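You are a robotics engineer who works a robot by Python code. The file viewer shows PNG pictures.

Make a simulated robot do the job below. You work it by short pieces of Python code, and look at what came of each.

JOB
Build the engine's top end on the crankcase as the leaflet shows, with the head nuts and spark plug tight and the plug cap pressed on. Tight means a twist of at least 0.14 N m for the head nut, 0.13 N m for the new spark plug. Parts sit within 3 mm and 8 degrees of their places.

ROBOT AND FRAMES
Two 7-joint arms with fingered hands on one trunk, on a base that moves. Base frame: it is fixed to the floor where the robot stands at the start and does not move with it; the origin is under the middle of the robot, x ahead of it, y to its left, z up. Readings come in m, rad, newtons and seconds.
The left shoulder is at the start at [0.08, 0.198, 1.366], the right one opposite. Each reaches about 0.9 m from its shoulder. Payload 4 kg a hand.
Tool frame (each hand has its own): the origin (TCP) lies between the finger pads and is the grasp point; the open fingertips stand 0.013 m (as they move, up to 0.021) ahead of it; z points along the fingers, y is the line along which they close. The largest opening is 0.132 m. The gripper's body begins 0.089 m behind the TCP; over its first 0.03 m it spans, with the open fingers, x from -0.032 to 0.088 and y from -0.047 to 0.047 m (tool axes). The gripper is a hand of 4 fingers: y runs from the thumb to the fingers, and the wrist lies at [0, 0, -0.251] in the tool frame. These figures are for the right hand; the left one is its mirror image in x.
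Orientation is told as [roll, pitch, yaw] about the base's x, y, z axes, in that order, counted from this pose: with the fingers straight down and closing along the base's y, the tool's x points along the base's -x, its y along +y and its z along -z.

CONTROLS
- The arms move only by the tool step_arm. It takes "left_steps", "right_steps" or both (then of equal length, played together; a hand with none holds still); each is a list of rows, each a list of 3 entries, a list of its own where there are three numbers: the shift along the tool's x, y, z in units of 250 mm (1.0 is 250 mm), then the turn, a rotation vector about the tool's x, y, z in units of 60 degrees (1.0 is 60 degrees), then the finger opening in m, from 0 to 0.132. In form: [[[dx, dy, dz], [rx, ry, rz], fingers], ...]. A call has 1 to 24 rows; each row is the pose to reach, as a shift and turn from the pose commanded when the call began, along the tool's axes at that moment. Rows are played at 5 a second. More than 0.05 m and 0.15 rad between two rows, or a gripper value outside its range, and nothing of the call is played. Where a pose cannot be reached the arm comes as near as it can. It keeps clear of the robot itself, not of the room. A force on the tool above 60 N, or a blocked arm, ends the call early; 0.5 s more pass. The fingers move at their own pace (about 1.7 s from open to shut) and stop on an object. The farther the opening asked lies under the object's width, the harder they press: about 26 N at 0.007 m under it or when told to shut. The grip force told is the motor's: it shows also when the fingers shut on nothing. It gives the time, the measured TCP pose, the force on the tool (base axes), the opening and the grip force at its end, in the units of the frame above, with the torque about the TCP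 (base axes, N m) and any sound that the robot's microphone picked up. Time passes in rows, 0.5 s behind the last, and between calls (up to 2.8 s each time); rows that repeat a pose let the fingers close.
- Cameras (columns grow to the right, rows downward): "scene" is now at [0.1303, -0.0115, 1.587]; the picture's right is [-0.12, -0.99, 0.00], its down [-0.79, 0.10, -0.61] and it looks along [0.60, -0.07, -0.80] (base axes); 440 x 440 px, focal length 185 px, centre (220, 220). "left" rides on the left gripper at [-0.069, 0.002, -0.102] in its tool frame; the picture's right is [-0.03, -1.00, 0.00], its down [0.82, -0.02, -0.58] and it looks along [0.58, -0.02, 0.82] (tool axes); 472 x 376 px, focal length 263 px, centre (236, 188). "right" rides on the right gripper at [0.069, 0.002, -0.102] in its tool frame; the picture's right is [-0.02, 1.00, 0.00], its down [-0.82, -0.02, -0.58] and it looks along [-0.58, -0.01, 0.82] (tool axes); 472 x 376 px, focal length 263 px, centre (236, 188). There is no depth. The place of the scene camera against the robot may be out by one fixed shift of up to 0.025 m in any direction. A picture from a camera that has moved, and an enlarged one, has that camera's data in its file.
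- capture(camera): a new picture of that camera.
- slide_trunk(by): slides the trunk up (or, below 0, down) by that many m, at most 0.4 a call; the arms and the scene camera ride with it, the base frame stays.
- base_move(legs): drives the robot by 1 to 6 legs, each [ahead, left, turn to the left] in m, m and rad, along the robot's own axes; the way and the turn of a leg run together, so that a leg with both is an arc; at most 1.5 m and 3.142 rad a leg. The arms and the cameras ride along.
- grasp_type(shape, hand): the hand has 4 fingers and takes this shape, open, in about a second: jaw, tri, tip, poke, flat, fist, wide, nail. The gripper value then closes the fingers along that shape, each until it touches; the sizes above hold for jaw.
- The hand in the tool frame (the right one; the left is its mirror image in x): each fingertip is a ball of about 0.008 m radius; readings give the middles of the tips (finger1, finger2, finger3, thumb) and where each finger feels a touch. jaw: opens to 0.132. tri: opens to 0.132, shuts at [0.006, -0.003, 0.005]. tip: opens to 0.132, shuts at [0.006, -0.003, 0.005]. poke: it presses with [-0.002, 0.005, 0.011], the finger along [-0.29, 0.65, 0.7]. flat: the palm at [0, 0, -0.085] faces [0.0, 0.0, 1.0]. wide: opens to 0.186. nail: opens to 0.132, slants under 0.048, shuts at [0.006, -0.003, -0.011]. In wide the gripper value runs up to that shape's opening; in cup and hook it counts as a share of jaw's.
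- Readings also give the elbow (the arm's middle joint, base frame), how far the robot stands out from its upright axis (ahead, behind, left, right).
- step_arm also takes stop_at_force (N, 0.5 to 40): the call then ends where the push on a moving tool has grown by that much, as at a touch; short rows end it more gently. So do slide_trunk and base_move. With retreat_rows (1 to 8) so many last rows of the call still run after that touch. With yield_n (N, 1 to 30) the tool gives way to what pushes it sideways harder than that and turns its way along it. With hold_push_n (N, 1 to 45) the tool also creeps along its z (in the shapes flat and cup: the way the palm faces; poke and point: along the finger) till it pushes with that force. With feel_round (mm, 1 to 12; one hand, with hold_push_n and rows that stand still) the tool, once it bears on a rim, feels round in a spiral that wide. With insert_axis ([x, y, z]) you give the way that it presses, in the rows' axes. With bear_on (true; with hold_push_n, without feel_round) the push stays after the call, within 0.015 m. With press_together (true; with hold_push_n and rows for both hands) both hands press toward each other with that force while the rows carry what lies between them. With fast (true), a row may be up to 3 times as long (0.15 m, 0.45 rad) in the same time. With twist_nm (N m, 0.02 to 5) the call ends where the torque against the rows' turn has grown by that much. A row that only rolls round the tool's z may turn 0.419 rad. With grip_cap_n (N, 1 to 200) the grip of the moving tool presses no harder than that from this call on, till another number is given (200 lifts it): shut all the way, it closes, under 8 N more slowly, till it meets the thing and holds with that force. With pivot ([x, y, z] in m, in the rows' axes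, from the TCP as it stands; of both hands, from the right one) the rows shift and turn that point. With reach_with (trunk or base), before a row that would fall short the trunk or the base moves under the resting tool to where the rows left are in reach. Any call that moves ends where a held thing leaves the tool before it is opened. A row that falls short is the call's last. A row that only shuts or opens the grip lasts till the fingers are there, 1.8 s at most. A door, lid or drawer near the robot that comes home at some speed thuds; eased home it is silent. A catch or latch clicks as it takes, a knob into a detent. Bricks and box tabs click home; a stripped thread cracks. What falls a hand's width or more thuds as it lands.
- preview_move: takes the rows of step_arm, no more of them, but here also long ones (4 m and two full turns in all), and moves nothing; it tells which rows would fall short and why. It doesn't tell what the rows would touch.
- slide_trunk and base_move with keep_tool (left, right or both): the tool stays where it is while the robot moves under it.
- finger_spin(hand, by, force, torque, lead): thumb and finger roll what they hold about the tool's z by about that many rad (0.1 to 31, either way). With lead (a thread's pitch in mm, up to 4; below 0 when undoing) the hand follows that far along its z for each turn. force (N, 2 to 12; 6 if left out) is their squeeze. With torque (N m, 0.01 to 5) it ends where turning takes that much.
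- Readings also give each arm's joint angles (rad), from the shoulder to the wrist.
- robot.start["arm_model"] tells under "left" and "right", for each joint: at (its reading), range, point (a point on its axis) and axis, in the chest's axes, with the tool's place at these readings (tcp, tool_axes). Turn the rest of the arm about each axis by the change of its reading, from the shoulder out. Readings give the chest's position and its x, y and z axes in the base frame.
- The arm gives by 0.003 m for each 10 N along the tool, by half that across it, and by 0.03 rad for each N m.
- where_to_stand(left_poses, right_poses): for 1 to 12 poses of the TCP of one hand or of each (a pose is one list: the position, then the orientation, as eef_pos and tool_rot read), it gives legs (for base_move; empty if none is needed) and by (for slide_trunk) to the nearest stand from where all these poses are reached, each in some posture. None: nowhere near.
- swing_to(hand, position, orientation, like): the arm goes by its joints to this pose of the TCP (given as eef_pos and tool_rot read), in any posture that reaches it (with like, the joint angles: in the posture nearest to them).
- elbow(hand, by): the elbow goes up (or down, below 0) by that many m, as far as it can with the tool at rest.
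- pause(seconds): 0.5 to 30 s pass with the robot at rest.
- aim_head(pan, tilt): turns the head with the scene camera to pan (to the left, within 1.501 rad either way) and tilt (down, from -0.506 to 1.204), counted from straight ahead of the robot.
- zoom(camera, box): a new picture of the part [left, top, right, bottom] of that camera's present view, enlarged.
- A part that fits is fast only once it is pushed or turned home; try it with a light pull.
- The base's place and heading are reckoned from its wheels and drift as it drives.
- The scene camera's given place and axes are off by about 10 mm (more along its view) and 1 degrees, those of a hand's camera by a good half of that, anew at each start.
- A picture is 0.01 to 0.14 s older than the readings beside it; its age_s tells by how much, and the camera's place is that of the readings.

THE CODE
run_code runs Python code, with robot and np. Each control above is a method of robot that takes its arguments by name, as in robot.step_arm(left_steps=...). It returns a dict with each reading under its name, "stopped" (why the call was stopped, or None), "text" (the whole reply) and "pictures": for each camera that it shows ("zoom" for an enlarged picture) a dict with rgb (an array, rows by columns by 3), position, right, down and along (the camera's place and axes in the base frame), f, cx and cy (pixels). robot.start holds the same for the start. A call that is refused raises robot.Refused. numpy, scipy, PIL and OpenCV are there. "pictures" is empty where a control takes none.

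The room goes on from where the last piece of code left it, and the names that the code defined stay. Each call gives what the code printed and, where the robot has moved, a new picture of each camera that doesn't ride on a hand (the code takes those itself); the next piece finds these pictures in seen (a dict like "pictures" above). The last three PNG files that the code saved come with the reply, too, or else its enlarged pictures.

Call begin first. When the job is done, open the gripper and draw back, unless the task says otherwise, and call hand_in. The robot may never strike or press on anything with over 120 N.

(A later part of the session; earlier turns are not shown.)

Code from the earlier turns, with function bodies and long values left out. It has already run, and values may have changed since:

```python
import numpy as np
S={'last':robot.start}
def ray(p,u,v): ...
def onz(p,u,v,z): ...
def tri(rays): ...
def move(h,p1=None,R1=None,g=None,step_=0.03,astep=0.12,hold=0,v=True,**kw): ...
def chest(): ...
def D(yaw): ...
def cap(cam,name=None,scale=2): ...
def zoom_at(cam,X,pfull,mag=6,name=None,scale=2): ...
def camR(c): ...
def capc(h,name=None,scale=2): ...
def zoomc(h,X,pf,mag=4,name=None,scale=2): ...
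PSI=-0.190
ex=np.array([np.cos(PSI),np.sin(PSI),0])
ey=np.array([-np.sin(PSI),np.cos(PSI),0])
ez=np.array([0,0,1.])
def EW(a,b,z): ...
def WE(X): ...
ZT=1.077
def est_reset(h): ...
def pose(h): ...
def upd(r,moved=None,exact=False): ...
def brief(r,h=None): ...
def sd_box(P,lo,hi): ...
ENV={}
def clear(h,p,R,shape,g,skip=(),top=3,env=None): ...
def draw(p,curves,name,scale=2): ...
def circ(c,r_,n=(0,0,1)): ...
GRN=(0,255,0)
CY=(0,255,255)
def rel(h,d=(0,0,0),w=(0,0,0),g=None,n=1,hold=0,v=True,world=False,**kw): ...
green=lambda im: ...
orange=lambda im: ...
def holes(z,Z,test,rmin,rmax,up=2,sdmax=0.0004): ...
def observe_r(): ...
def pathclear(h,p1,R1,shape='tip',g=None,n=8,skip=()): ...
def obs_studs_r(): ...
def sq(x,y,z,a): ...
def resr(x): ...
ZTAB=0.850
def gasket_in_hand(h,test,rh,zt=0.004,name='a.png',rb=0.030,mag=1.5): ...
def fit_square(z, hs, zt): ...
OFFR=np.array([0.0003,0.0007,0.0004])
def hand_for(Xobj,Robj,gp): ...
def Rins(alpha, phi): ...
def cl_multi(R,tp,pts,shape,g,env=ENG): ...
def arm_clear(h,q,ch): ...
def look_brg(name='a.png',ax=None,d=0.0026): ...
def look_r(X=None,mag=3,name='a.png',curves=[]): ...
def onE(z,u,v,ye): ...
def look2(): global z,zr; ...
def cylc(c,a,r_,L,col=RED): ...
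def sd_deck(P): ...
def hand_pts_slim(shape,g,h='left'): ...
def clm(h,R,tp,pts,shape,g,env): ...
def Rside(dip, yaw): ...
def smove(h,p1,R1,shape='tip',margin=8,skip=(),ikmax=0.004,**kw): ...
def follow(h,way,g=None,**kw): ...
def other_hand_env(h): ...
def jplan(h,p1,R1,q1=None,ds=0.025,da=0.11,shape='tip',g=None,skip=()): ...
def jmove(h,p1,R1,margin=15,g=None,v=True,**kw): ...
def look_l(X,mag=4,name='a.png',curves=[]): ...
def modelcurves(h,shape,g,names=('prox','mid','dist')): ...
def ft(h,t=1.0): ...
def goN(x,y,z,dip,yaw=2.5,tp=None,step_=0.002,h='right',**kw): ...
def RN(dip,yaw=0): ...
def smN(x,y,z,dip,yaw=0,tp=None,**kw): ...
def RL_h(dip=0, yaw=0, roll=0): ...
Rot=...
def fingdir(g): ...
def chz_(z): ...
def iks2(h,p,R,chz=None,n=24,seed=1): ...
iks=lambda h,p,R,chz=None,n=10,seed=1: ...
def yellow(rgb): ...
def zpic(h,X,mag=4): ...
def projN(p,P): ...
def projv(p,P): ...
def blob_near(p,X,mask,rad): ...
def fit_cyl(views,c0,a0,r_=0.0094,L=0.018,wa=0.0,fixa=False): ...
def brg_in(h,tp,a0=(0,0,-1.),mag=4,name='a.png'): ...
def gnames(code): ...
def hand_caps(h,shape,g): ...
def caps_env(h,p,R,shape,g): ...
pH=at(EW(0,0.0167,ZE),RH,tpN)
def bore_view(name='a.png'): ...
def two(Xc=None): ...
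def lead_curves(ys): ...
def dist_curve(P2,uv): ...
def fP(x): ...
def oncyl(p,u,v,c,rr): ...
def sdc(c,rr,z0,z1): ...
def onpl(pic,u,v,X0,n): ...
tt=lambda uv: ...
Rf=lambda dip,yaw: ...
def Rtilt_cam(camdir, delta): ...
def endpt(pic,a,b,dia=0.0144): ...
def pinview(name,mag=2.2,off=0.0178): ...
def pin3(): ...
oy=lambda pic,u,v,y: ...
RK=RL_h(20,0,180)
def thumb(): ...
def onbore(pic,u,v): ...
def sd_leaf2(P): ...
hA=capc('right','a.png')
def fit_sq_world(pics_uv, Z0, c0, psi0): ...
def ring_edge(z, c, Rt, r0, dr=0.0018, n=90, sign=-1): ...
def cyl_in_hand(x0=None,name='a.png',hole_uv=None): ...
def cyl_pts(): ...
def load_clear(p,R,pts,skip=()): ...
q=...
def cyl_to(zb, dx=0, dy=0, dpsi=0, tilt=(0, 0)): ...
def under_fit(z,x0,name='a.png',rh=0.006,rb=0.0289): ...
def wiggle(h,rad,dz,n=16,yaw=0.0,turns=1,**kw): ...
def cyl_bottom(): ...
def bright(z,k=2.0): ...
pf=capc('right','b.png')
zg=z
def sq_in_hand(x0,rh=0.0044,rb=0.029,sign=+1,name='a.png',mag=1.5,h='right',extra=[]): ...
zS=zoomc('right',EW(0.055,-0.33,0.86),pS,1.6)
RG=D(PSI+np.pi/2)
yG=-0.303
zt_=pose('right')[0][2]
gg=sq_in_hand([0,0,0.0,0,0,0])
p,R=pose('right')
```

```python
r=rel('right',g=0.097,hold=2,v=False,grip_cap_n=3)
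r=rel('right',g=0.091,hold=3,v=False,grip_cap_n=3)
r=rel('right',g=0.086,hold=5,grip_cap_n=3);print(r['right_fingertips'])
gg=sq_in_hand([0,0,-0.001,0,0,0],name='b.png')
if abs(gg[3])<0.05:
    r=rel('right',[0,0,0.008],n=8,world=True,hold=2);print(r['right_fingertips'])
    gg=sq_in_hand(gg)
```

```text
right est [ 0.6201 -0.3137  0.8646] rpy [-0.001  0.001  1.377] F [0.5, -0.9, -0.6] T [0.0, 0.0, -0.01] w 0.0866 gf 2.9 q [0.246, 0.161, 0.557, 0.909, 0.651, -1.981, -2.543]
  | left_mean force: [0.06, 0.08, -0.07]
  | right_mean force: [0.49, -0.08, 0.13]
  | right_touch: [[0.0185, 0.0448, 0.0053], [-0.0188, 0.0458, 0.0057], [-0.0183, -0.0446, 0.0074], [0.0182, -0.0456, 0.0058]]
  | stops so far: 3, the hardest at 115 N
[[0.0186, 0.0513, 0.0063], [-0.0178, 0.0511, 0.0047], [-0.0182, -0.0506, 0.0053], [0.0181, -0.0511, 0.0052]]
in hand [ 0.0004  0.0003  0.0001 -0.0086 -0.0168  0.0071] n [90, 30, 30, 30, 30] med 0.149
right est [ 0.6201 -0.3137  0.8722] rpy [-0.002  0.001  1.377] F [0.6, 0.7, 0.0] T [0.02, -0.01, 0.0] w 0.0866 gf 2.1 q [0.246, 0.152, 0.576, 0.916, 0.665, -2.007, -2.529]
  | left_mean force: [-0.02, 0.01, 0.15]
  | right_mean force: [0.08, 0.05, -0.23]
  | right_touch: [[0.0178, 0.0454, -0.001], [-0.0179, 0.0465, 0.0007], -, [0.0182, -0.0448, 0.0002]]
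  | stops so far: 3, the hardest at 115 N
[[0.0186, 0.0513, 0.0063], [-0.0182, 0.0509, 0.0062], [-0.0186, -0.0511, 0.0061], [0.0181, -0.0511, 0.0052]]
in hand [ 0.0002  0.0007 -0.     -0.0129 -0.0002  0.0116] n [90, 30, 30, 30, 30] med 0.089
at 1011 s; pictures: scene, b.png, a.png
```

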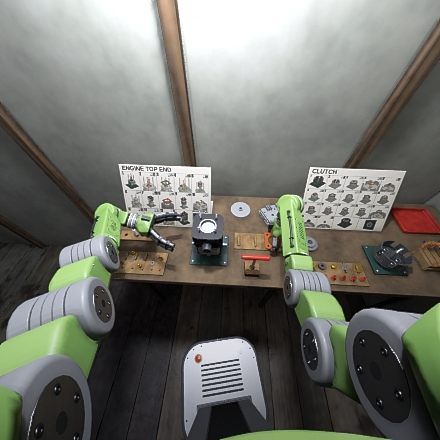

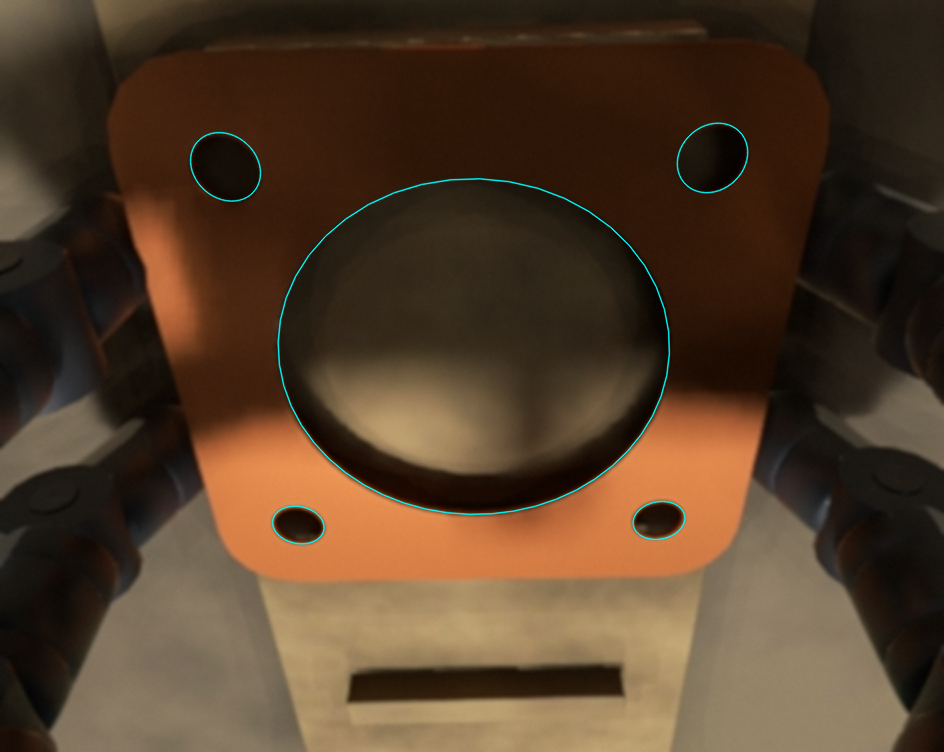

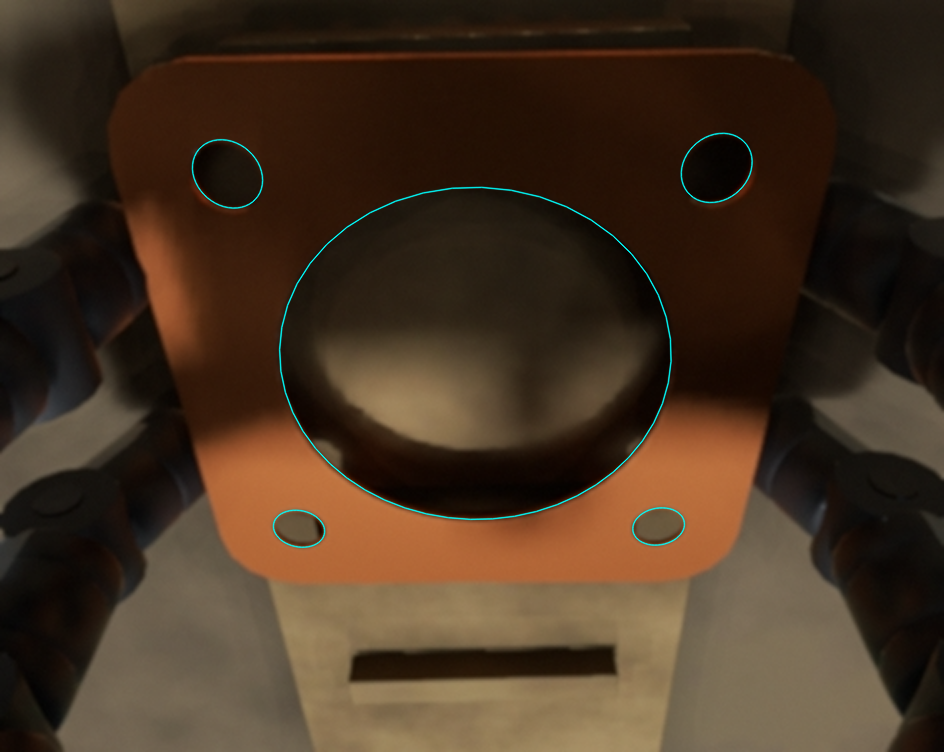

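```python
for k in range(3):
    r=robot.pause(seconds=2.0);upd(r);print(r['right_gripper_width'],r['right_grip_force'],r.get('right_touch'),r['stopped'])
    gg=sq_in_hand(gg,name=None)
```

```text
0.0854 0.7 [[0.0191, 0.0457, -0.0022], [-0.018, 0.0464, -0.0029], None, [0.0178, -0.0441, 0.001]] None
in hand [ 0.0003  0.001  -0.0007 -0.0355 -0.0248  0.0137] n [90, 30, 30, 30, 30] med 0.101
0.0854 0.4 [[0.0187, 0.0451, -0.0027], [-0.0181, 0.0461, -0.0022], None, [0.0178, -0.0441, 0.0007]] None
in hand [ 0.0003  0.001  -0.0007 -0.0346 -0.0242  0.0146] n [90, 30, 30, 30, 30] med 0.09
0.0854 0.1 [[0.0176, 0.0457, -0.0022], [-0.0181, 0.0459, -0.0026], None, [0.0174, -0.0442, 0.0007]] None
in hand [ 0.0003  0.001  -0.0007 -0.0343 -0.0237  0.0148] n [90, 30, 30, 30, 30] med 0.096
at 1017 s; pictures: scene, 1610_zoom.png, 1613_zoom.png, 1616_zoom.png
```

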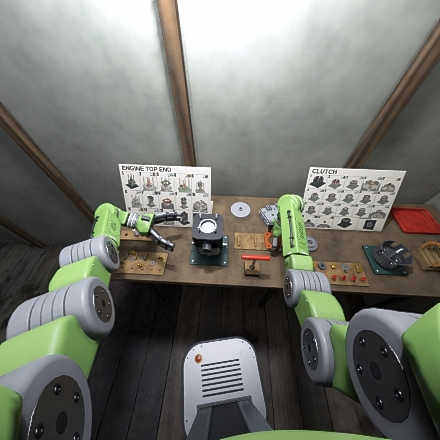

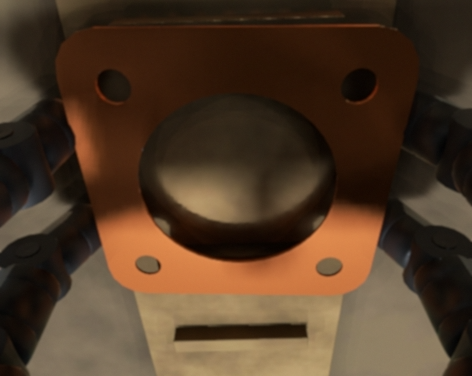

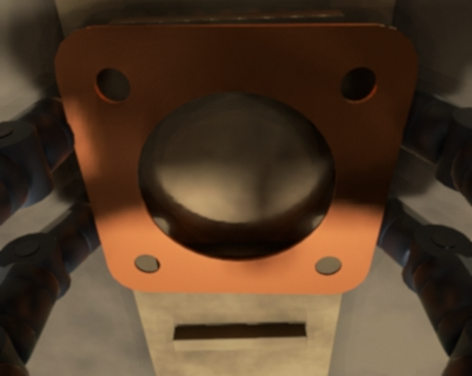

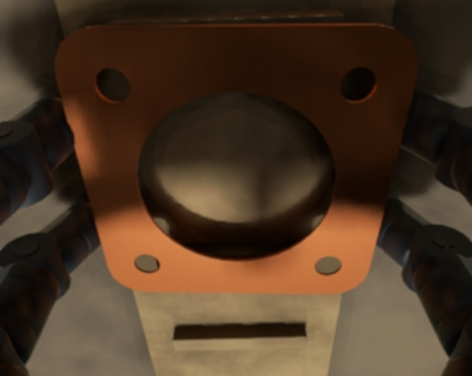

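```python
Rob=D(PSI+np.pi/2)
def gmove(X,step_=0.008,**kw):
    p,R=hand_for(X,Rob,gg)
    b,e=pathclear('right',p,R,'tip',0.086,8,('gstand','table'))
    if b[0]<5 or e>0.003: raise RuntimeError(str((b,e)))
    r=move('right',p,R,step_=step_,astep=0.02,v=False,**kw)
    print(np.round(WE(pose('right')[0]),4),r['right_gripper_width'],r['right_grip_force'],r.get('right_touch'),r['stopped'],'out of reach' in r['text'])
    if r['stopped']: raise RuntimeError('stopped')
    return r
gmove(EW(0.056,-0.30,0.895),0.004)
gmove(EW(0.10,-0.19,0.91),0.008)
gg=sq_in_hand(gg,name=None)
gmove(EW(0.10,-0.17,1.10),0.008)
gg=sq_in_hand(gg,name=None)
gmove(EW(0,0,1.10),0.008)
gg=sq_in_hand(gg,name='a.png',extra=[(circ(EW(a,b,ZT),0.003),GRN) for a in (-.031,.031) for b in (-.031,.031)])
```

```text
[ 0.0568 -0.2997  0.8944] 0.0854 0.7 [[0.0183, 0.0458, -0.0017], [-0.0181, 0.0462, -0.0022], None, [0.0184, -0.0445, 0.0007]] None False
[ 0.1012 -0.1897  0.9091] 0.0854 0.4 [[0.0187, 0.0461, -0.0018], [-0.0179, 0.046, -0.0017], None, [0.0174, -0.0449, 0.0008]] None False
in hand [ 0.0004  0.001  -0.0009 -0.0363 -0.0191  0.0141] n [64, 30, 30, 23, 7] med 0.126
[ 0.1013 -0.1703  1.1005] 0.0855 0.2 [[0.0189, 0.0458, -0.0027], [-0.0182, 0.0463, -0.0014], None, [0.0183, -0.0441, 0.0017]] None False
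in hand [ 0.0003  0.0006 -0.0016 -0.058   0.0119  0.0056] n [56, 30, 30, 7, 15] med 0.197
[0.001  0.0008 1.0981] 0.0855 0.0 [[0.0184, 0.0454, -0.0016], [-0.0179, 0.0456, -0.0017], None, [0.0179, -0.0443, 0.0006]] None False
in hand [ 0.0002  0.001  -0.0012 -0.0521 -0.0033  0.0153] n [74, 30, 18, 30, 30] med 0.213
at 1034 s; pictures: scene, a.png
```

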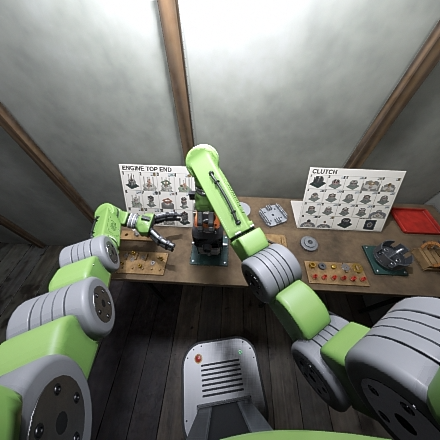

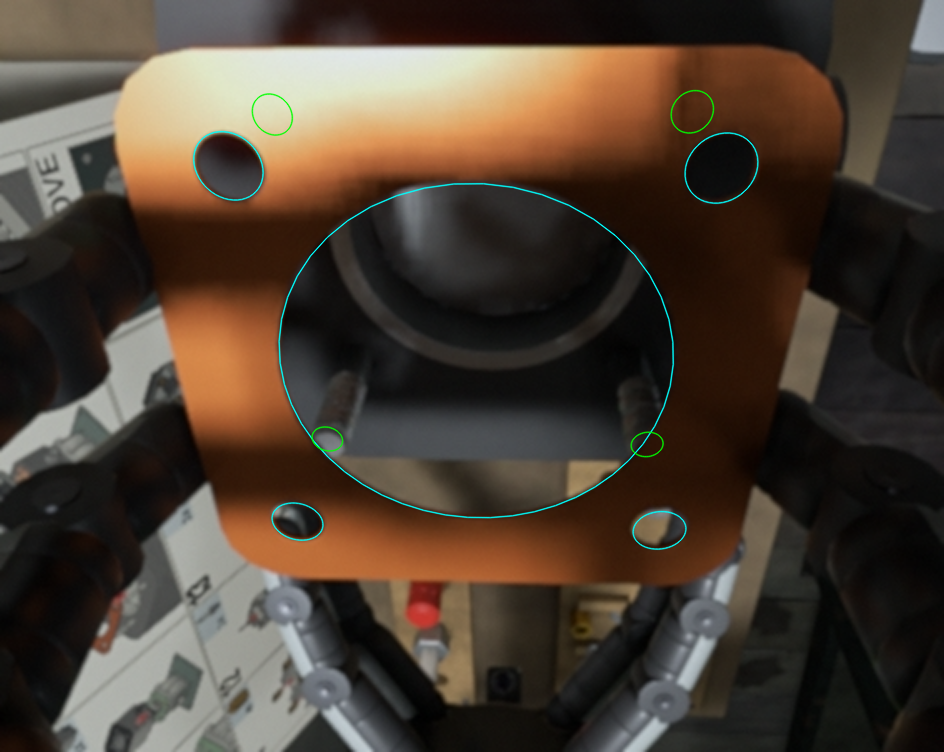

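```python
r=smove('left',EW(0,0.14,1.035),RK,'tip',margin=15,g=0.132,v=False)
gmove(EW(0,0,ZT+0.0052)+OFFR*0,0.004,hold=1)
gg=sq_in_hand(gg,name='a.png',extra=[(circ(EW(a,b,ZT),0.003),GRN) for a in (-.031,.031) for b in (-.031,.031)])
p,R=pose('right');Rg=R@Rot.from_rotvec(gg[3:]).as_matrix();w=Rot.from_matrix(Rg@Rob.T).as_rotvec();print(WE(p+R@gg[:3]),np.round([w@ex,w@ey,w[2]],4))
zL=zpic('left',EW(0,0,1.078),4.0);draw(bright(zL,1.5),[],'b.png')
```

```text
[ 0.0011 -0.0001  1.0809] 0.0855 0.7 [[0.0187, 0.0459, -0.0024], [-0.018, 0.0466, -0.0014], None, [0.0184, -0.0441, 0.0011]] None False
in hand [ 0.0002  0.0012 -0.0011 -0.0366 -0.0188  0.0178] n [87, 22, 24, 30, 30] med 0.177
[-0.     -0.0003  1.082 ] [ 0.015  -0.0164 -0.0029]
at 1037 s; pictures: scene, a.png, b.png
```

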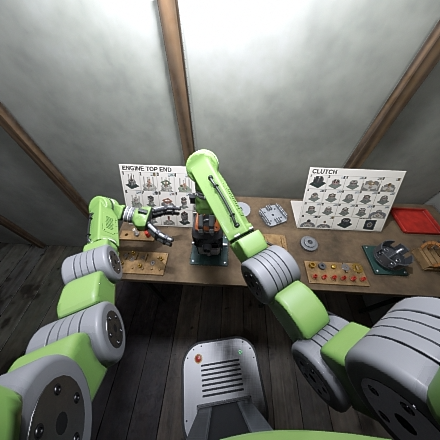

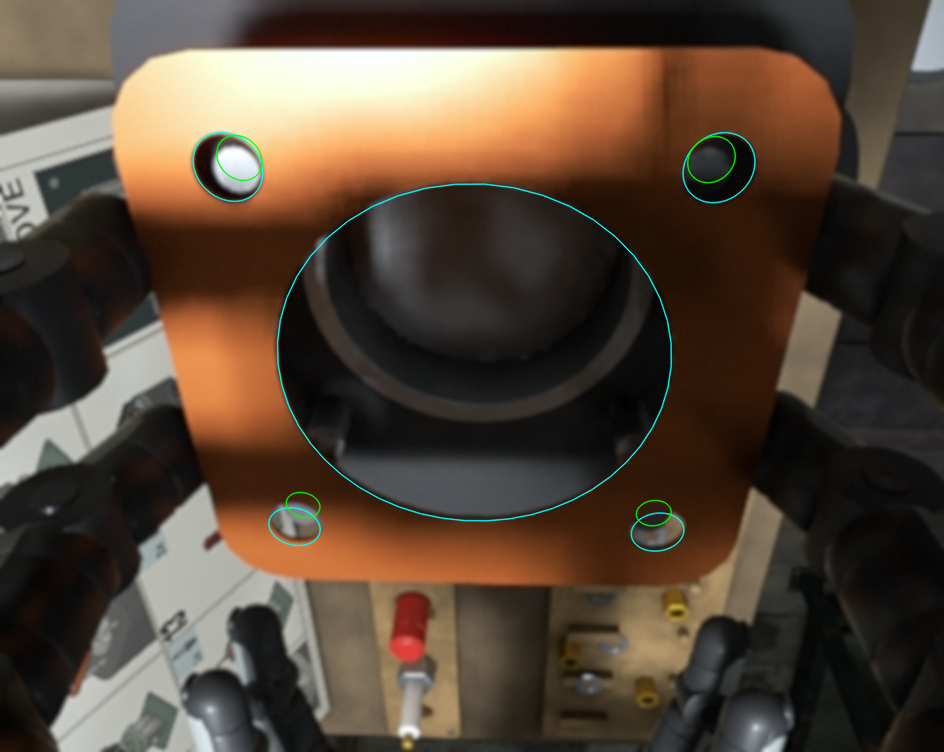

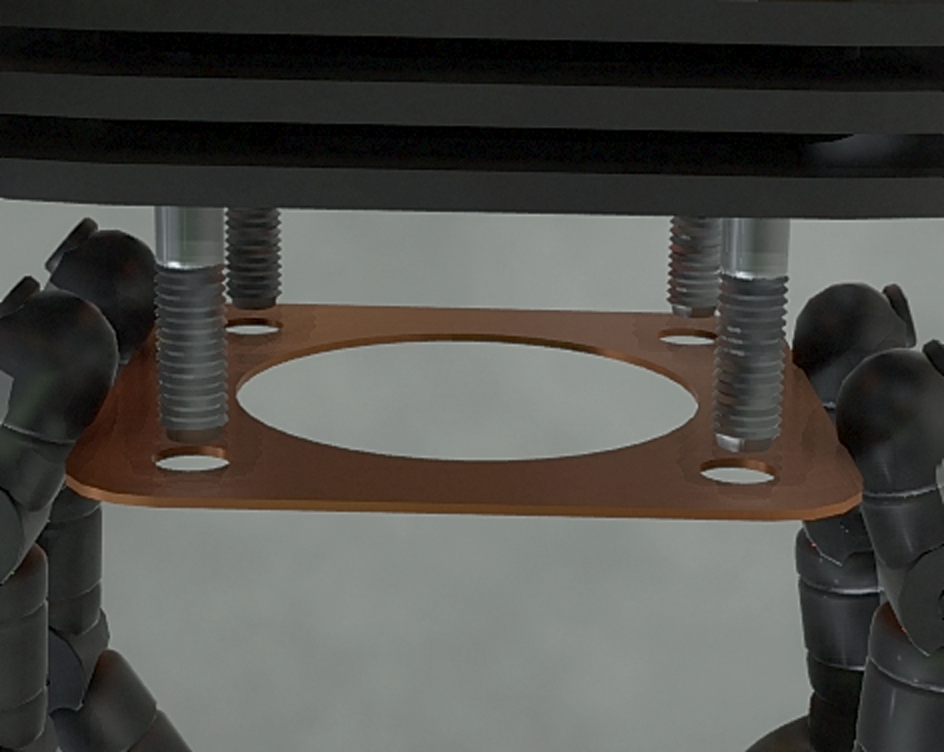

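```python
p,R=pose('right')
dR=Rot.from_rotvec(-ex*0.008+ey*0.010+ez*0.003).as_matrix()
r=move('right',p+ex*0.0006+ey*0.0007,dR@R,hold=2,v=False)
p,R=pose('right')
r=move('right',p-ez*0.008,R,step_=0.001,hold=1,v=False);print(r['stopped'],r.get('right_touch'))
gg2=sq_in_hand(gg,name='a.png')
zL=zpic('left',EW(0,0,1.072),4.0);draw(bright(zL,1.5),[],'b.png')
```

```text
None [[0.0188, 0.0466, -0.0018], [-0.0182, 0.0463, -0.0014], None, [0.0176, -0.044, 0.0012]]
in hand [ 0.0002  0.0013 -0.0012 -0.0255 -0.0121  0.0195] n [88, 29, 25, 26, 30] med 0.211
at 1040 s; pictures: scene, a.png, b.png
```

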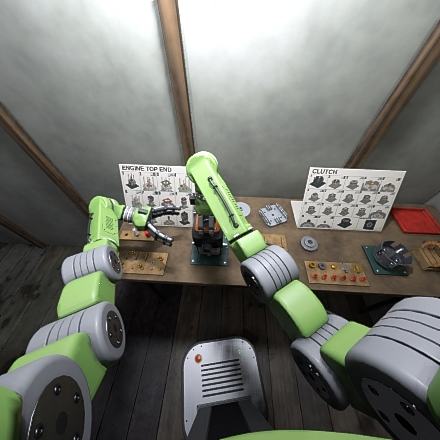

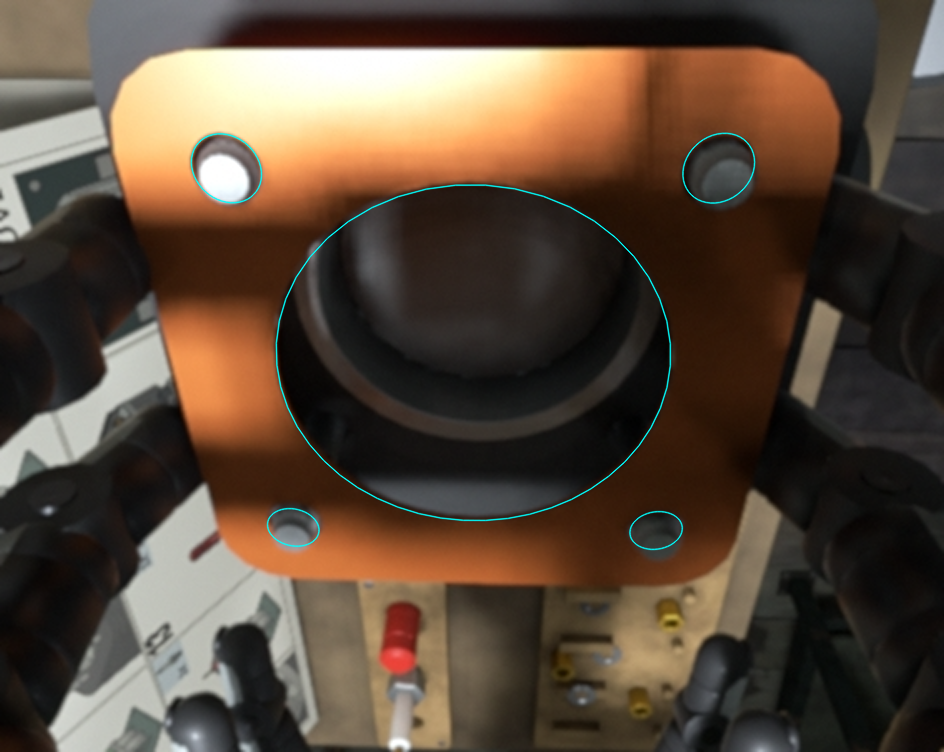

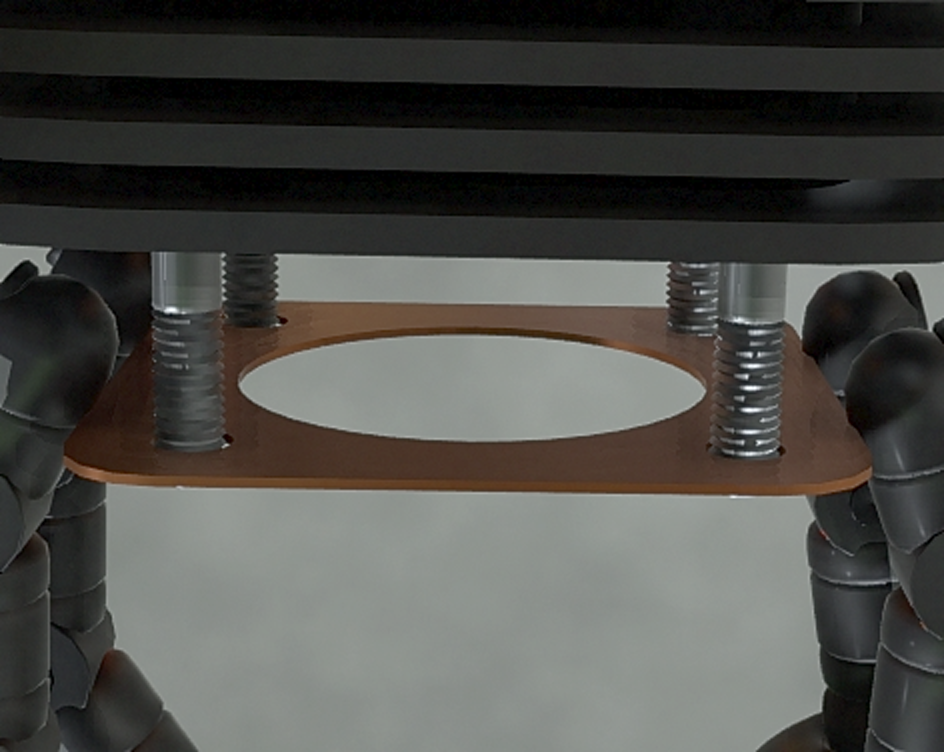

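```python
p,R=pose('right')
r=move('right',p-ez*0.005,R,step_=0.001,hold=1,v=False);print(r['stopped'],r.get('right_touch'),pose('right')[0])
r=rel('right',g=0.104,hold=4)
r=rel('right',[0,0,0.04],n=5,world=True,hold=1)
z=zpic('right',EW(0,0,1.047),1.7);draw(z,[(circ(EW(a,b,1.0475),0.0044),CY) for a in (-.031,.031) for b in (-.031,.031)],'a.png')
r=smove('left',EW(0,0.14,1.085),RK,'tip',margin=15,g=0.132,v=False)
zL=zpic('left',EW(0,0,1.05),3.5);draw(bright(zL,1.5),[],'b.png')
```

```text
None [[0.0188, 0.0453, -0.0019], [-0.0188, 0.0462, -0.0014], None, [0.0176, -0.0432, 0.0007]] [ 0.6252 -0.0056  1.0682]
right est [ 0.6251 -0.0055  1.0685] rpy [-0.043  0.009  1.401] F [-0.1, 0.9, 0.0] T [-0.03, 0.02, 0.01] w 0.1029 gf 0.0 q [-0.408, 0.129, 1.241, 0.583, 0.934, -2.475, -1.613]
  | left_mean force: [-0.02, 0.07, 0.06]
  | right_mean force: [-0.16, -0.02, -0.44]
  | stops so far: 3, the hardest at 115 N
right est [ 0.6248 -0.0054  1.1085] rpy [-0.043  0.009  1.401] F [-0.1, 0.6, -1.0] T [0.01, 0.02, -0.03] w 0.1029 gf 0.1 q [-0.41, 0.159, 1.356, 0.485, 1.012, -2.574, -1.534]
  | stops so far: 3, the hardest at 115 N
at 1046 s; pictures: scene, a.png, b.png
```

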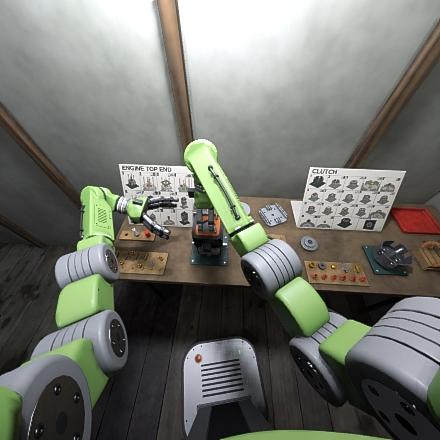

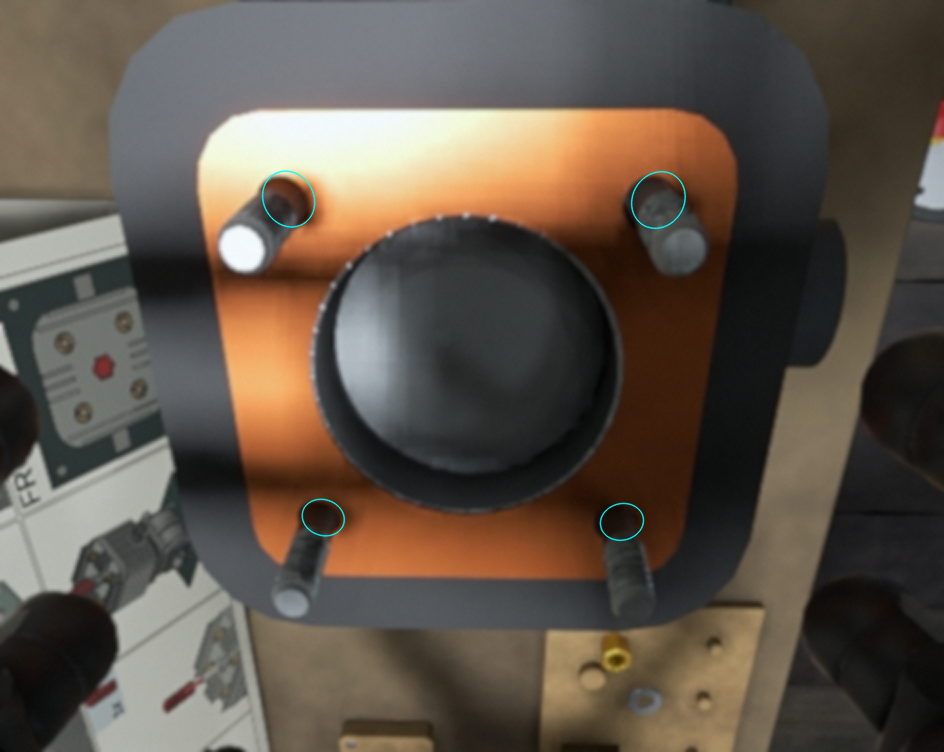

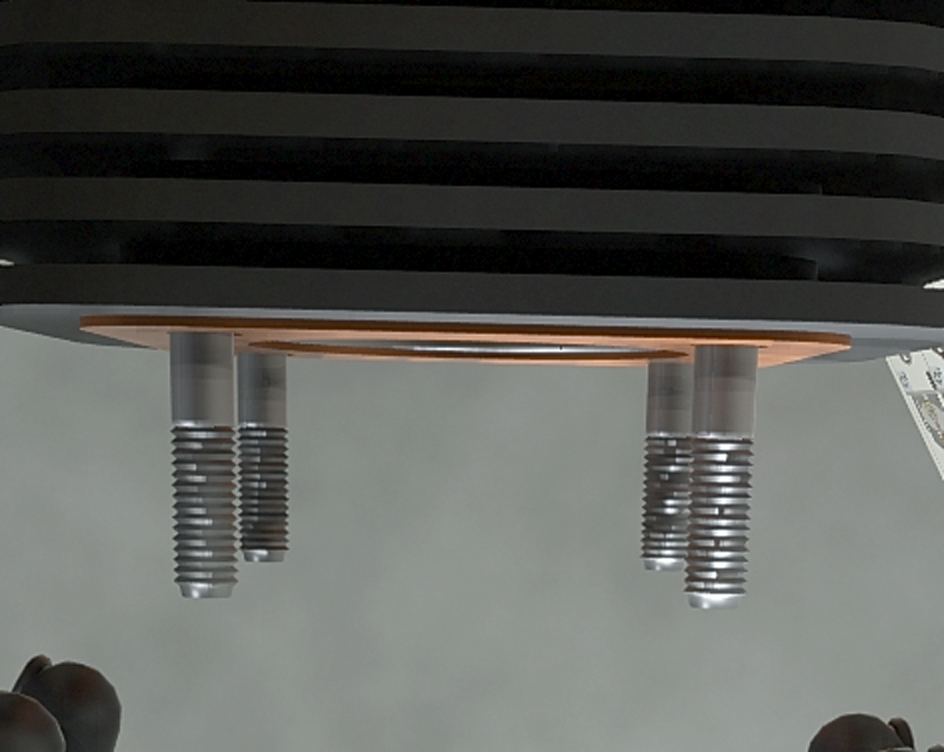

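```python
r=smove('right',np.array([0.68,-0.16,1.125]),D(0.9),'tip',margin=15,g=0.132,v=False)
r=smove('right',np.array([0.71,-0.30,1.0]),D(0.35),'tip',margin=15,g=0.132,v=False)
r=smove('right',np.array([0.735,-0.345,0.96]),D(0.35),'tip',margin=15,g=0.132,hold=1)
pH=capc('right');zH=zoomc('right',np.array([0.77,-0.345,0.865]),pH,2.2);draw(zH,[],'a.png')
pf=cap('scene')
zoom_at('scene',EW(0.15,0.10,0.94),pf,4.5,'b.png')
```

```text
Traceback (most recent call last):
  File "code268", line 3, in <module>
    r=smove('right',np.array([0.735,-0.345,0.96]),D(0.35),'tip',margin=15,g=0.132,hold=1)
  File "code99", line 4, in smove
    if b[0]<margin or e>ikmax: raise RuntimeError('path not clear %s ik %s'%(b,e))
                               ^^^^^^^^^^^^^^^^^^^^^^^^^^^^^^^^^^^^^^^^^^^^^^^^^^^
RuntimeError: path not clear (0.8, 'leaf2', 'mid') ik 0.0002
at 1050 s; pictures: scene
```

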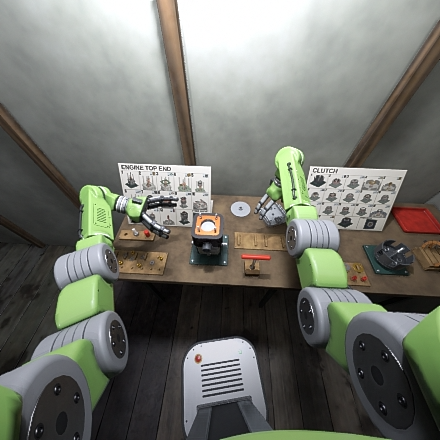

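```python
pH=capc('right','c.png');zH=zoomc('right',np.array([0.77,-0.345,0.865]),pH,2.6);draw(zH,[],'a.png')
pf=cap('scene')
zl_=zoom_at('scene',EW(0.15,0.10,0.94),pf,4.5,'b.png')
```

```text
at 1050 s; pictures: c.png, a.png, b.png
```

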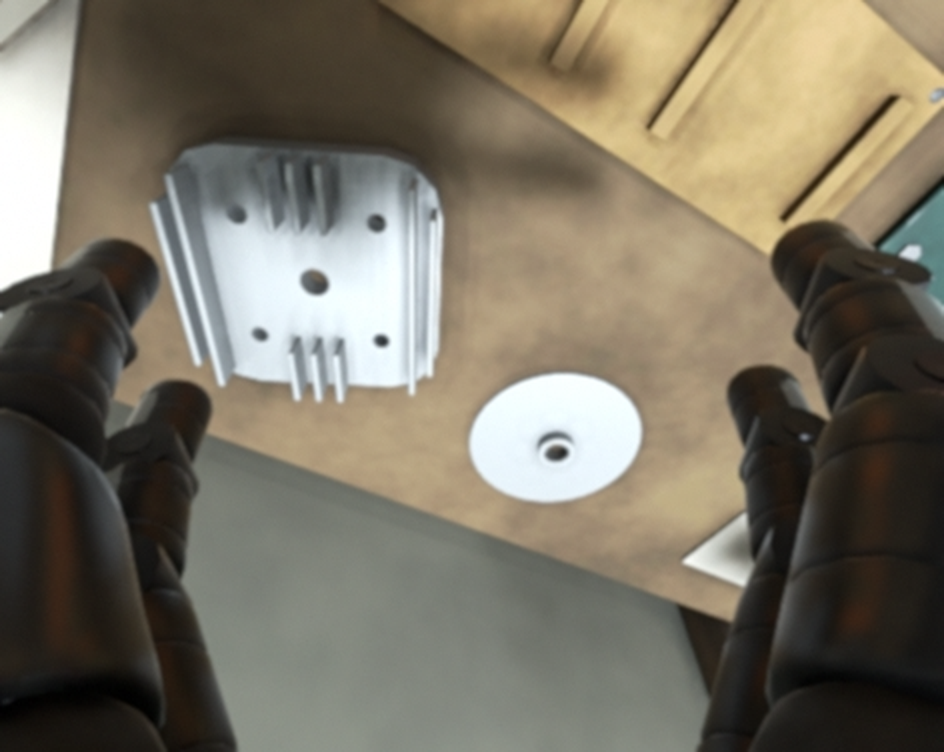

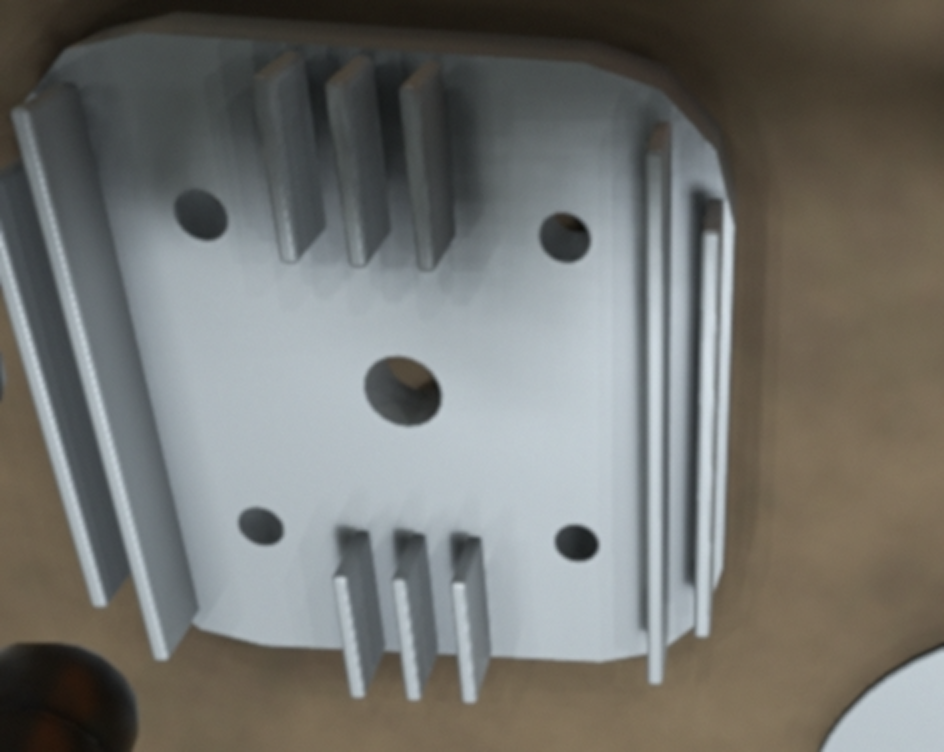

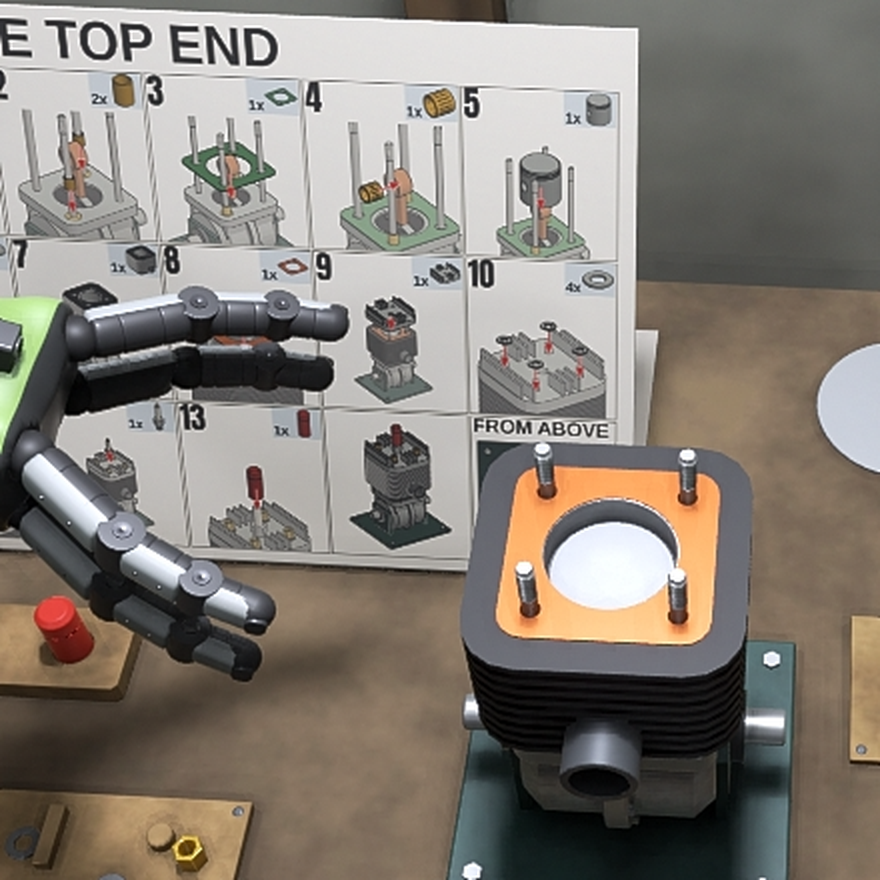

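```python
xh=fit_sq_world([(zH,[(201/2,214/2),(565/2,238/2),(577/2,543/2),(261/2,527/2)])],0.865,(0.77,-0.345),0.25)
RH=D(xh[3])
def inH(X): return np.round(RH.T@(X-xh[:3]),4)
for nm,(u,v) in [('front top edge',(390,47)),('back top edge',(430,655)),('left edge',(729,390)),('plug hole l',(364,390)),('plug hole r',(442,390)),('fin base in R',(137,350)),('fin base in L',(655,400)),('short fin base',(325,225)),('short fin base',(389,230)),('short fin base',(455,235))]:
    print(nm,inH(onz(zH,u/2,v/2,xh[2])))
for hz in (0.014,0.016,0.018,0.02):
    print(hz,[inH(onz(zH,u/2,v/2,xh[2]+hz)).tolist() for u,v in [(100,603),(161,657),(656,682),(703,635),(358,694),(414,697),(470,700),(289,260),(358,264),(426,267)]])
# clutch leaflet near edge
print('leaflet base edge',[np.round(WE(onz(hA,u/2,v/2,0.851)),3).tolist() for u,v in [(216,238),(296,484)]],[np.round(WE(onz(pH,u/2,v/2,0.851)),3).tolist() for u,v in [(80,5),(55,250)]])
```

```text
centre [ 0.7763 -0.3563  0.8666] E [ 0.2162 -0.3156  0.8666] yaw 0.2557 res px 0.34
front top edge [0.0603 0.0042 0.    ]
back top edge [-0.0606 -0.0008  0.    ]
left edge [0.0041 0.0602 0.    ]
plug hole l [-0.0002 -0.0072  0.    ]
plug hole r [0.0007 0.0072 0.    ]
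fin base in R [ 0.0052 -0.0472  0.    ]
fin base in L [0.0012 0.0465 0.    ]
short fin base [ 0.0306 -0.0101  0.    ]
short fin base [0.0304 0.0008 0.    ]
short fin base [0.0302 0.012  0.    ]
0.014 [[-0.0415, -0.0587, -0.014], [-0.0539, -0.0497, -0.014], [-0.0541, 0.0479, -0.014], [-0.0419, 0.0571, -0.014], [-0.0608, -0.0121, -0.014], [-0.0609, -0.0009, -0.014], [-0.061, 0.0103, -0.014], [0.0293, -0.0122, -0.014], [0.0294, -0.001, -0.014], [0.0296, 0.0101, -0.014]]
0.016 [[-0.0401, -0.0576, -0.016], [-0.0523, -0.0487, -0.016], [-0.0525, 0.0481, -0.016], [-0.0405, 0.0572, -0.016], [-0.0592, -0.0114, -0.016], [-0.0593, -0.0003, -0.016], [-0.0594, 0.0108, -0.016], [0.0301, -0.0115, -0.016], [0.0302, -0.0004, -0.016], [0.0304, 0.0106, -0.016]]
0.018 [[-0.0387, -0.0565, -0.018], [-0.0508, -0.0476, -0.018], [-0.051, 0.0483, -0.018], [-0.039, 0.0573, -0.018], [-0.0576, -0.0107, -0.018], [-0.0577, 0.0003, -0.018], [-0.0578, 0.0113, -0.018], [0.0309, -0.0107, -0.018], [0.0309, 0.0002, -0.018], [0.0311, 0.0111, -0.018]]
0.02 [[-0.0372, -0.0553, -0.02], [-0.0493, -0.0466, -0.02], [-0.0495, 0.0484, -0.02], [-0.0376, 0.0574, -0.02], [-0.056, -0.01, -0.02], [-0.0561, 0.0009, -0.02], [-0.0562, 0.0119, -0.02], [0.0317, -0.01, -0.02], [0.0317, 0.0009, -0.02], [0.0319, 0.0116, -0.02]]
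leaflet base edge [[0.15, -0.436, 0.851], [0.343, -0.435, 0.851]] [[0.158, -0.434, 0.851], [0.271, -0.434, 0.851]]
at 1050 s; pictures: none, as the robot has not moved
```

```python
def sd_leaf2(P):
    E=WE(P);return np.maximum(np.maximum((0.150+0.28*(E[:,2]-ZTAB)-E[:,0])*0.958,E[:,1]+0.432),E[:,2]-1.17)
ENV['leaf2']=sd_leaf2
def head_sd(P,c,R,zplate):
    Q=(P-np.array([c[0],c[1],zplate]))@R;x=np.abs(Q[:,0]);y=np.abs(Q[:,1]);z=-Q[:,2];A=np.c_[x,y,z]
    return np.min([sd_box(A,[-1,-1,-0.016],[0.06,0.06,0]),sd_box(A,[-1,0.0465,0],[0.052,0.0495,0.017]),sd_box(A,[-1,0.0555,0],[0.0395,0.0585,0.017]),sd_box(A,[0.030,-1,0],[0.0585,0.0125,0.017])],axis=0)
ENV['head']=lambda P,c=xh[:2].copy(),R=RH.copy(): head_sd(P,c,R,0.8666)
ENV['disc2']=sdc(EW(0.222,-0.16,0),0.05,0.85,0.865)
pg=np.array([xh[0],xh[1],0.868])
print(clear('right',pg,RH,'tip',0.132))
for chz in (1.2,1.24,1.28,1.32,1.36):
    for X in [pg,pg+[0,0,0.08],np.array([0.72,-0.27,1.0])]:
        s_=iks('right',np.array(X),RH,chz,8)
        print(chz,np.round(X,3),[(np.round(q,2).tolist(),c_[0]) for q,c_ in s_[:2]])
    print('   left',[(np.round(q,2).tolist(),c_[0]) for q,c_ in iks('left',*pose('left'),chz,8)[:2]])
```

```text
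[(5.0, 'table', 'dist'), (6.0, 'head', 'dist'), (25.1, 'disc2', 'dist')]
1.2 [ 0.776 -0.356  0.868] [([0.25, 1.19, 0.21, 0.21, 0.64, -1.96, -1.44], 61)]
1.2 [ 0.776 -0.356  0.948] [([0.25, 1.25, 0.33, 0.17, 0.76, -2.17, -1.32], 61)]
1.2 [ 0.72 -0.27  1.  ] [([0.13, 0.78, 1.11, 0.07, 1.04, -2.57, -0.91], 117)]
   left []
1.24 [ 0.776 -0.356  0.868] [([0.25, 1.27, 0.01, 0.24, 0.57, -1.82, -1.5], 61)]
1.24 [ 0.776 -0.356  0.948] [([0.25, 1.2, 0.3, 0.18, 0.7, -2.07, -1.38], 61)]
1.24 [ 0.72 -0.27  1.  ] [([0.13, 0.69, 1.09, 0.16, 0.98, -2.5, -0.97], 129)]
   left []
1.28 [ 0.776 -0.356  0.868] []
1.28 [ 0.776 -0.356  0.948] [([0.25, 1.19, 0.21, 0.21, 0.64, -1.96, -1.44], 61)]
1.28 [ 0.72 -0.27  1.  ] [([0.13, 0.61, 1.05, 0.23, 0.91, -2.41, -1.04], 129)]
   left [([0.3, 0.52, 1.11, 0.03, 2.52, -2.86, -1.93], 151)]
1.32 [ 0.776 -0.356  0.868] []
1.32 [ 0.776 -0.356  0.948] [([0.25, 1.27, 0.01, 0.24, 0.57, -1.82, -1.5], 61)]
1.32 [ 0.72 -0.27  1.  ] [([0.13, 0.56, 0.99, 0.28, 0.84, -2.3, -1.11], 129)]
   left [([0.3, 0.5, 0.99, 0.13, 2.45, -2.81, -2.03], 151)]
1.36 [ 0.776 -0.356  0.868] []
1.36 [ 0.776 -0.356  0.948] []
1.36 [ 0.72 -0.27  1.  ] [([0.13, 0.53, 0.91, 0.32, 0.78, -2.2, -1.18], 129)]
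   left [([0.3, 0.5, 0.86, 0.2, 2.36, -2.74, -2.16], 151)]
at 1050 s; pictures: none, as the robot has not moved
```

```python
r=smove('left',EW(-0.01,0.16,1.19),RK,'tip',margin=15,g=0.10)
r=smove('right',np.array([0.725,-0.31,0.99]),RH,'tip',margin=15,g=0.132,v=False)
q=np.array(S['last']['left_joint angles']);c_,Rc_=chest();print(c_,arm_clear('left',q,(c_-ez*0.19,Rc_)),clear('left',pose('left')[0]-ez*0.19,pose('left')[1],'tip',0.1))
r=robot.slide_trunk(by=-0.18,keep_tool='right');upd(r,'both');est_reset('left');est_reset('right');brief(r);print(chest()[0])
```

```text
Traceback (most recent call last):
  File "code272", line 1, in <module>
    r=smove('left',EW(-0.01,0.16,1.19),RK,'tip',margin=15,g=0.10)
  File "code99", line 4, in smove
    if b[0]<margin or e>ikmax: raise RuntimeError('path not clear %s ik %s'%(b,e))
                               ^^^^^^^^^^^^^^^^^^^^^^^^^^^^^^^^^^^^^^^^^^^^^^^^^^^
RuntimeError: path not clear (79.4, 'cylE', 'dist') ik 0.0098
at 1050 s; pictures: none, as the robot has not moved
```

```python
RLv=D(PSI+np.pi/2)   # camera to the left
pLv=EW(0.04,0.19,1.0)
for chz in (1.407,1.3,1.22): print([(np.round(q,2).tolist(),c_[0]) for q,c_ in iks('left',pLv,RLv,chz,8)[:2]])
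print(pathclear('left',pLv,RLv,'tip',0.05,12))
r=smove('left',pLv,RLv,'tip',margin=15,g=0.05)
r=smove('right',np.array([0.725,-0.31,0.99]),RH,'tip',margin=15,g=0.132,v=False)
r=robot.slide_trunk(by=-0.18,keep_tool='both');upd(r,'both');est_reset('left');est_reset('right');brief(r);print(chest()[0])
```

```text
[([-0.04, 0.47, 0.51, 0.91, 0.91, -2.41, -2.37], 135)]
[([-0.04, 0.47, 0.85, 0.72, 1.23, -2.8, -2.05], 107), ([-0.04, 0.45, 1.32, 0.04, 0.82, -2.26, -2.47], 138)]
[([-0.04, 0.56, 1.18, 0.31, 1.27, -2.83, -2.02], 106)]
((65.6, 'leaflet', 'prox'), np.float64(0.0))
left est [0.6977 0.1726 0.9985] rpy [-0.001  0.001  1.384] F [-0.1, 0.6, -0.4] T [0.04, -0.02, 0.01] w 0.0505 gf 0.1 q [-0.044, 0.449, 0.541, 0.911, 0.939, -2.436, -2.344]
  | stops so far: 3, the hardest at 115 N
left est [0.6965 0.1723 0.9999] rpy [0.001 0.003 1.385] F [0.5, -0.1, -0.5] T [0.0, -0.03, 0.05] w 0.0505 gf 0.1 q [-0.042, 0.464, 0.565, 0.942, 1.059, -2.59, -2.225]
right est [ 0.7246 -0.3084  0.9924] rpy [0.001 0.    0.254] F [-0.8, -1.0, 0.1] T [0.02, -0.04, -0.03] w 0.1316 gf 0.0 q [0.194, 0.585, 0.766, 0.384, 0.745, -2.147, -1.276]
  | right hand out of reach, approached as far as the arm can: row 1
  | stops so far: 3, the hardest at 115 N
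[ 0.0853 -0.0012  1.374 ]
at 1057 s; pictures: scene
```

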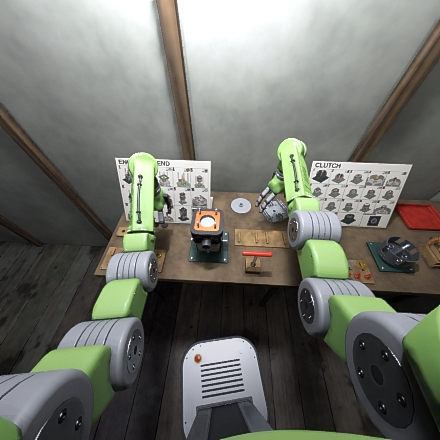

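```python
for k in range(6):
    dz=1.225-chest()[0][2]
    if abs(dz)<0.01: break
    r=robot.slide_trunk(by=float(max(dz,-0.06)),keep_tool='both');upd(r,'both');est_reset('left');est_reset('right');print(chest()[0],pose('left')[0],pose('right')[0],r['right_joint angles'],[l for l in r['text'].split('\n') if 'reach' in l or 'stopped' in l])
brief(r)
```

```text
[ 0.0852 -0.0003  1.3565] [0.6965 0.173  1.0004] [ 0.7237 -0.3093  0.9931] [0.194, 0.59, 0.78, 0.41, 0.789, -2.22, -1.232] ['right hand out of reach, approached as far as the arm can: row 1']
[ 0.0863 -0.0011  1.3433] [0.6965 0.1731 1.0014] [ 0.7245 -0.3095  0.9938] [0.195, 0.597, 0.784, 0.435, 0.829, -2.283, -1.192] ['right hand out of reach, approached as far as the arm can: row 1']
[0.085  0.0001 1.3345] [0.6961 0.1714 1.0028] [ 0.7242 -0.3084  0.996 ] [0.194, 0.606, 0.778, 0.463, 0.864, -2.334, -1.157] ['right hand out of reach, approached as far as the arm can: row 1']
[ 0.0855 -0.0005  1.3312] [0.6957 0.1719 1.0048] [ 0.7248 -0.3103  0.9967] [0.195, 0.613, 0.761, 0.492, 0.888, -2.37, -1.133] ['right hand out of reach, approached as far as the arm can: row 1']
[ 0.0851 -0.0002  1.3289] [0.6953 0.1713 1.0056] [ 0.7246 -0.3099  0.9979] [0.195, 0.618, 0.74, 0.531, 0.915, -2.409, -1.107] ['right hand out of reach, approached as far as the arm can: row 1']
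[ 0.0869 -0.0001  1.3243] [0.6956 0.1717 1.0065] [ 0.7241 -0.3111  0.9994] [0.195, 0.628, 0.721, 0.557, 0.942, -2.445, -1.079] ['right hand out of reach, approached as far as the arm can: row 1']
left est [0.6956 0.1717 1.0065] rpy [-0.001  0.001  1.385] F [-0.8, -0.2, 0.0] T [0.01, 0.0, 0.02] w 0.0505 gf 0.1 q [-0.045, 0.471, 0.714, 0.883, 1.319, -2.883, -1.962]
right est [ 0.7241 -0.3111  0.9994] rpy [-0.001  0.     0.254] F [-0.6, 0.2, 0.5] T [0.01, 0.0, -0.03] w 0.1316 gf 0.1 q [0.195, 0.628, 0.721, 0.557, 0.942, -2.445, -1.079]
  | right hand out of reach, approached as far as the arm can: row 1
  | stops so far: 3, the hardest at 115 N
at 1069 s; pictures: scene
```

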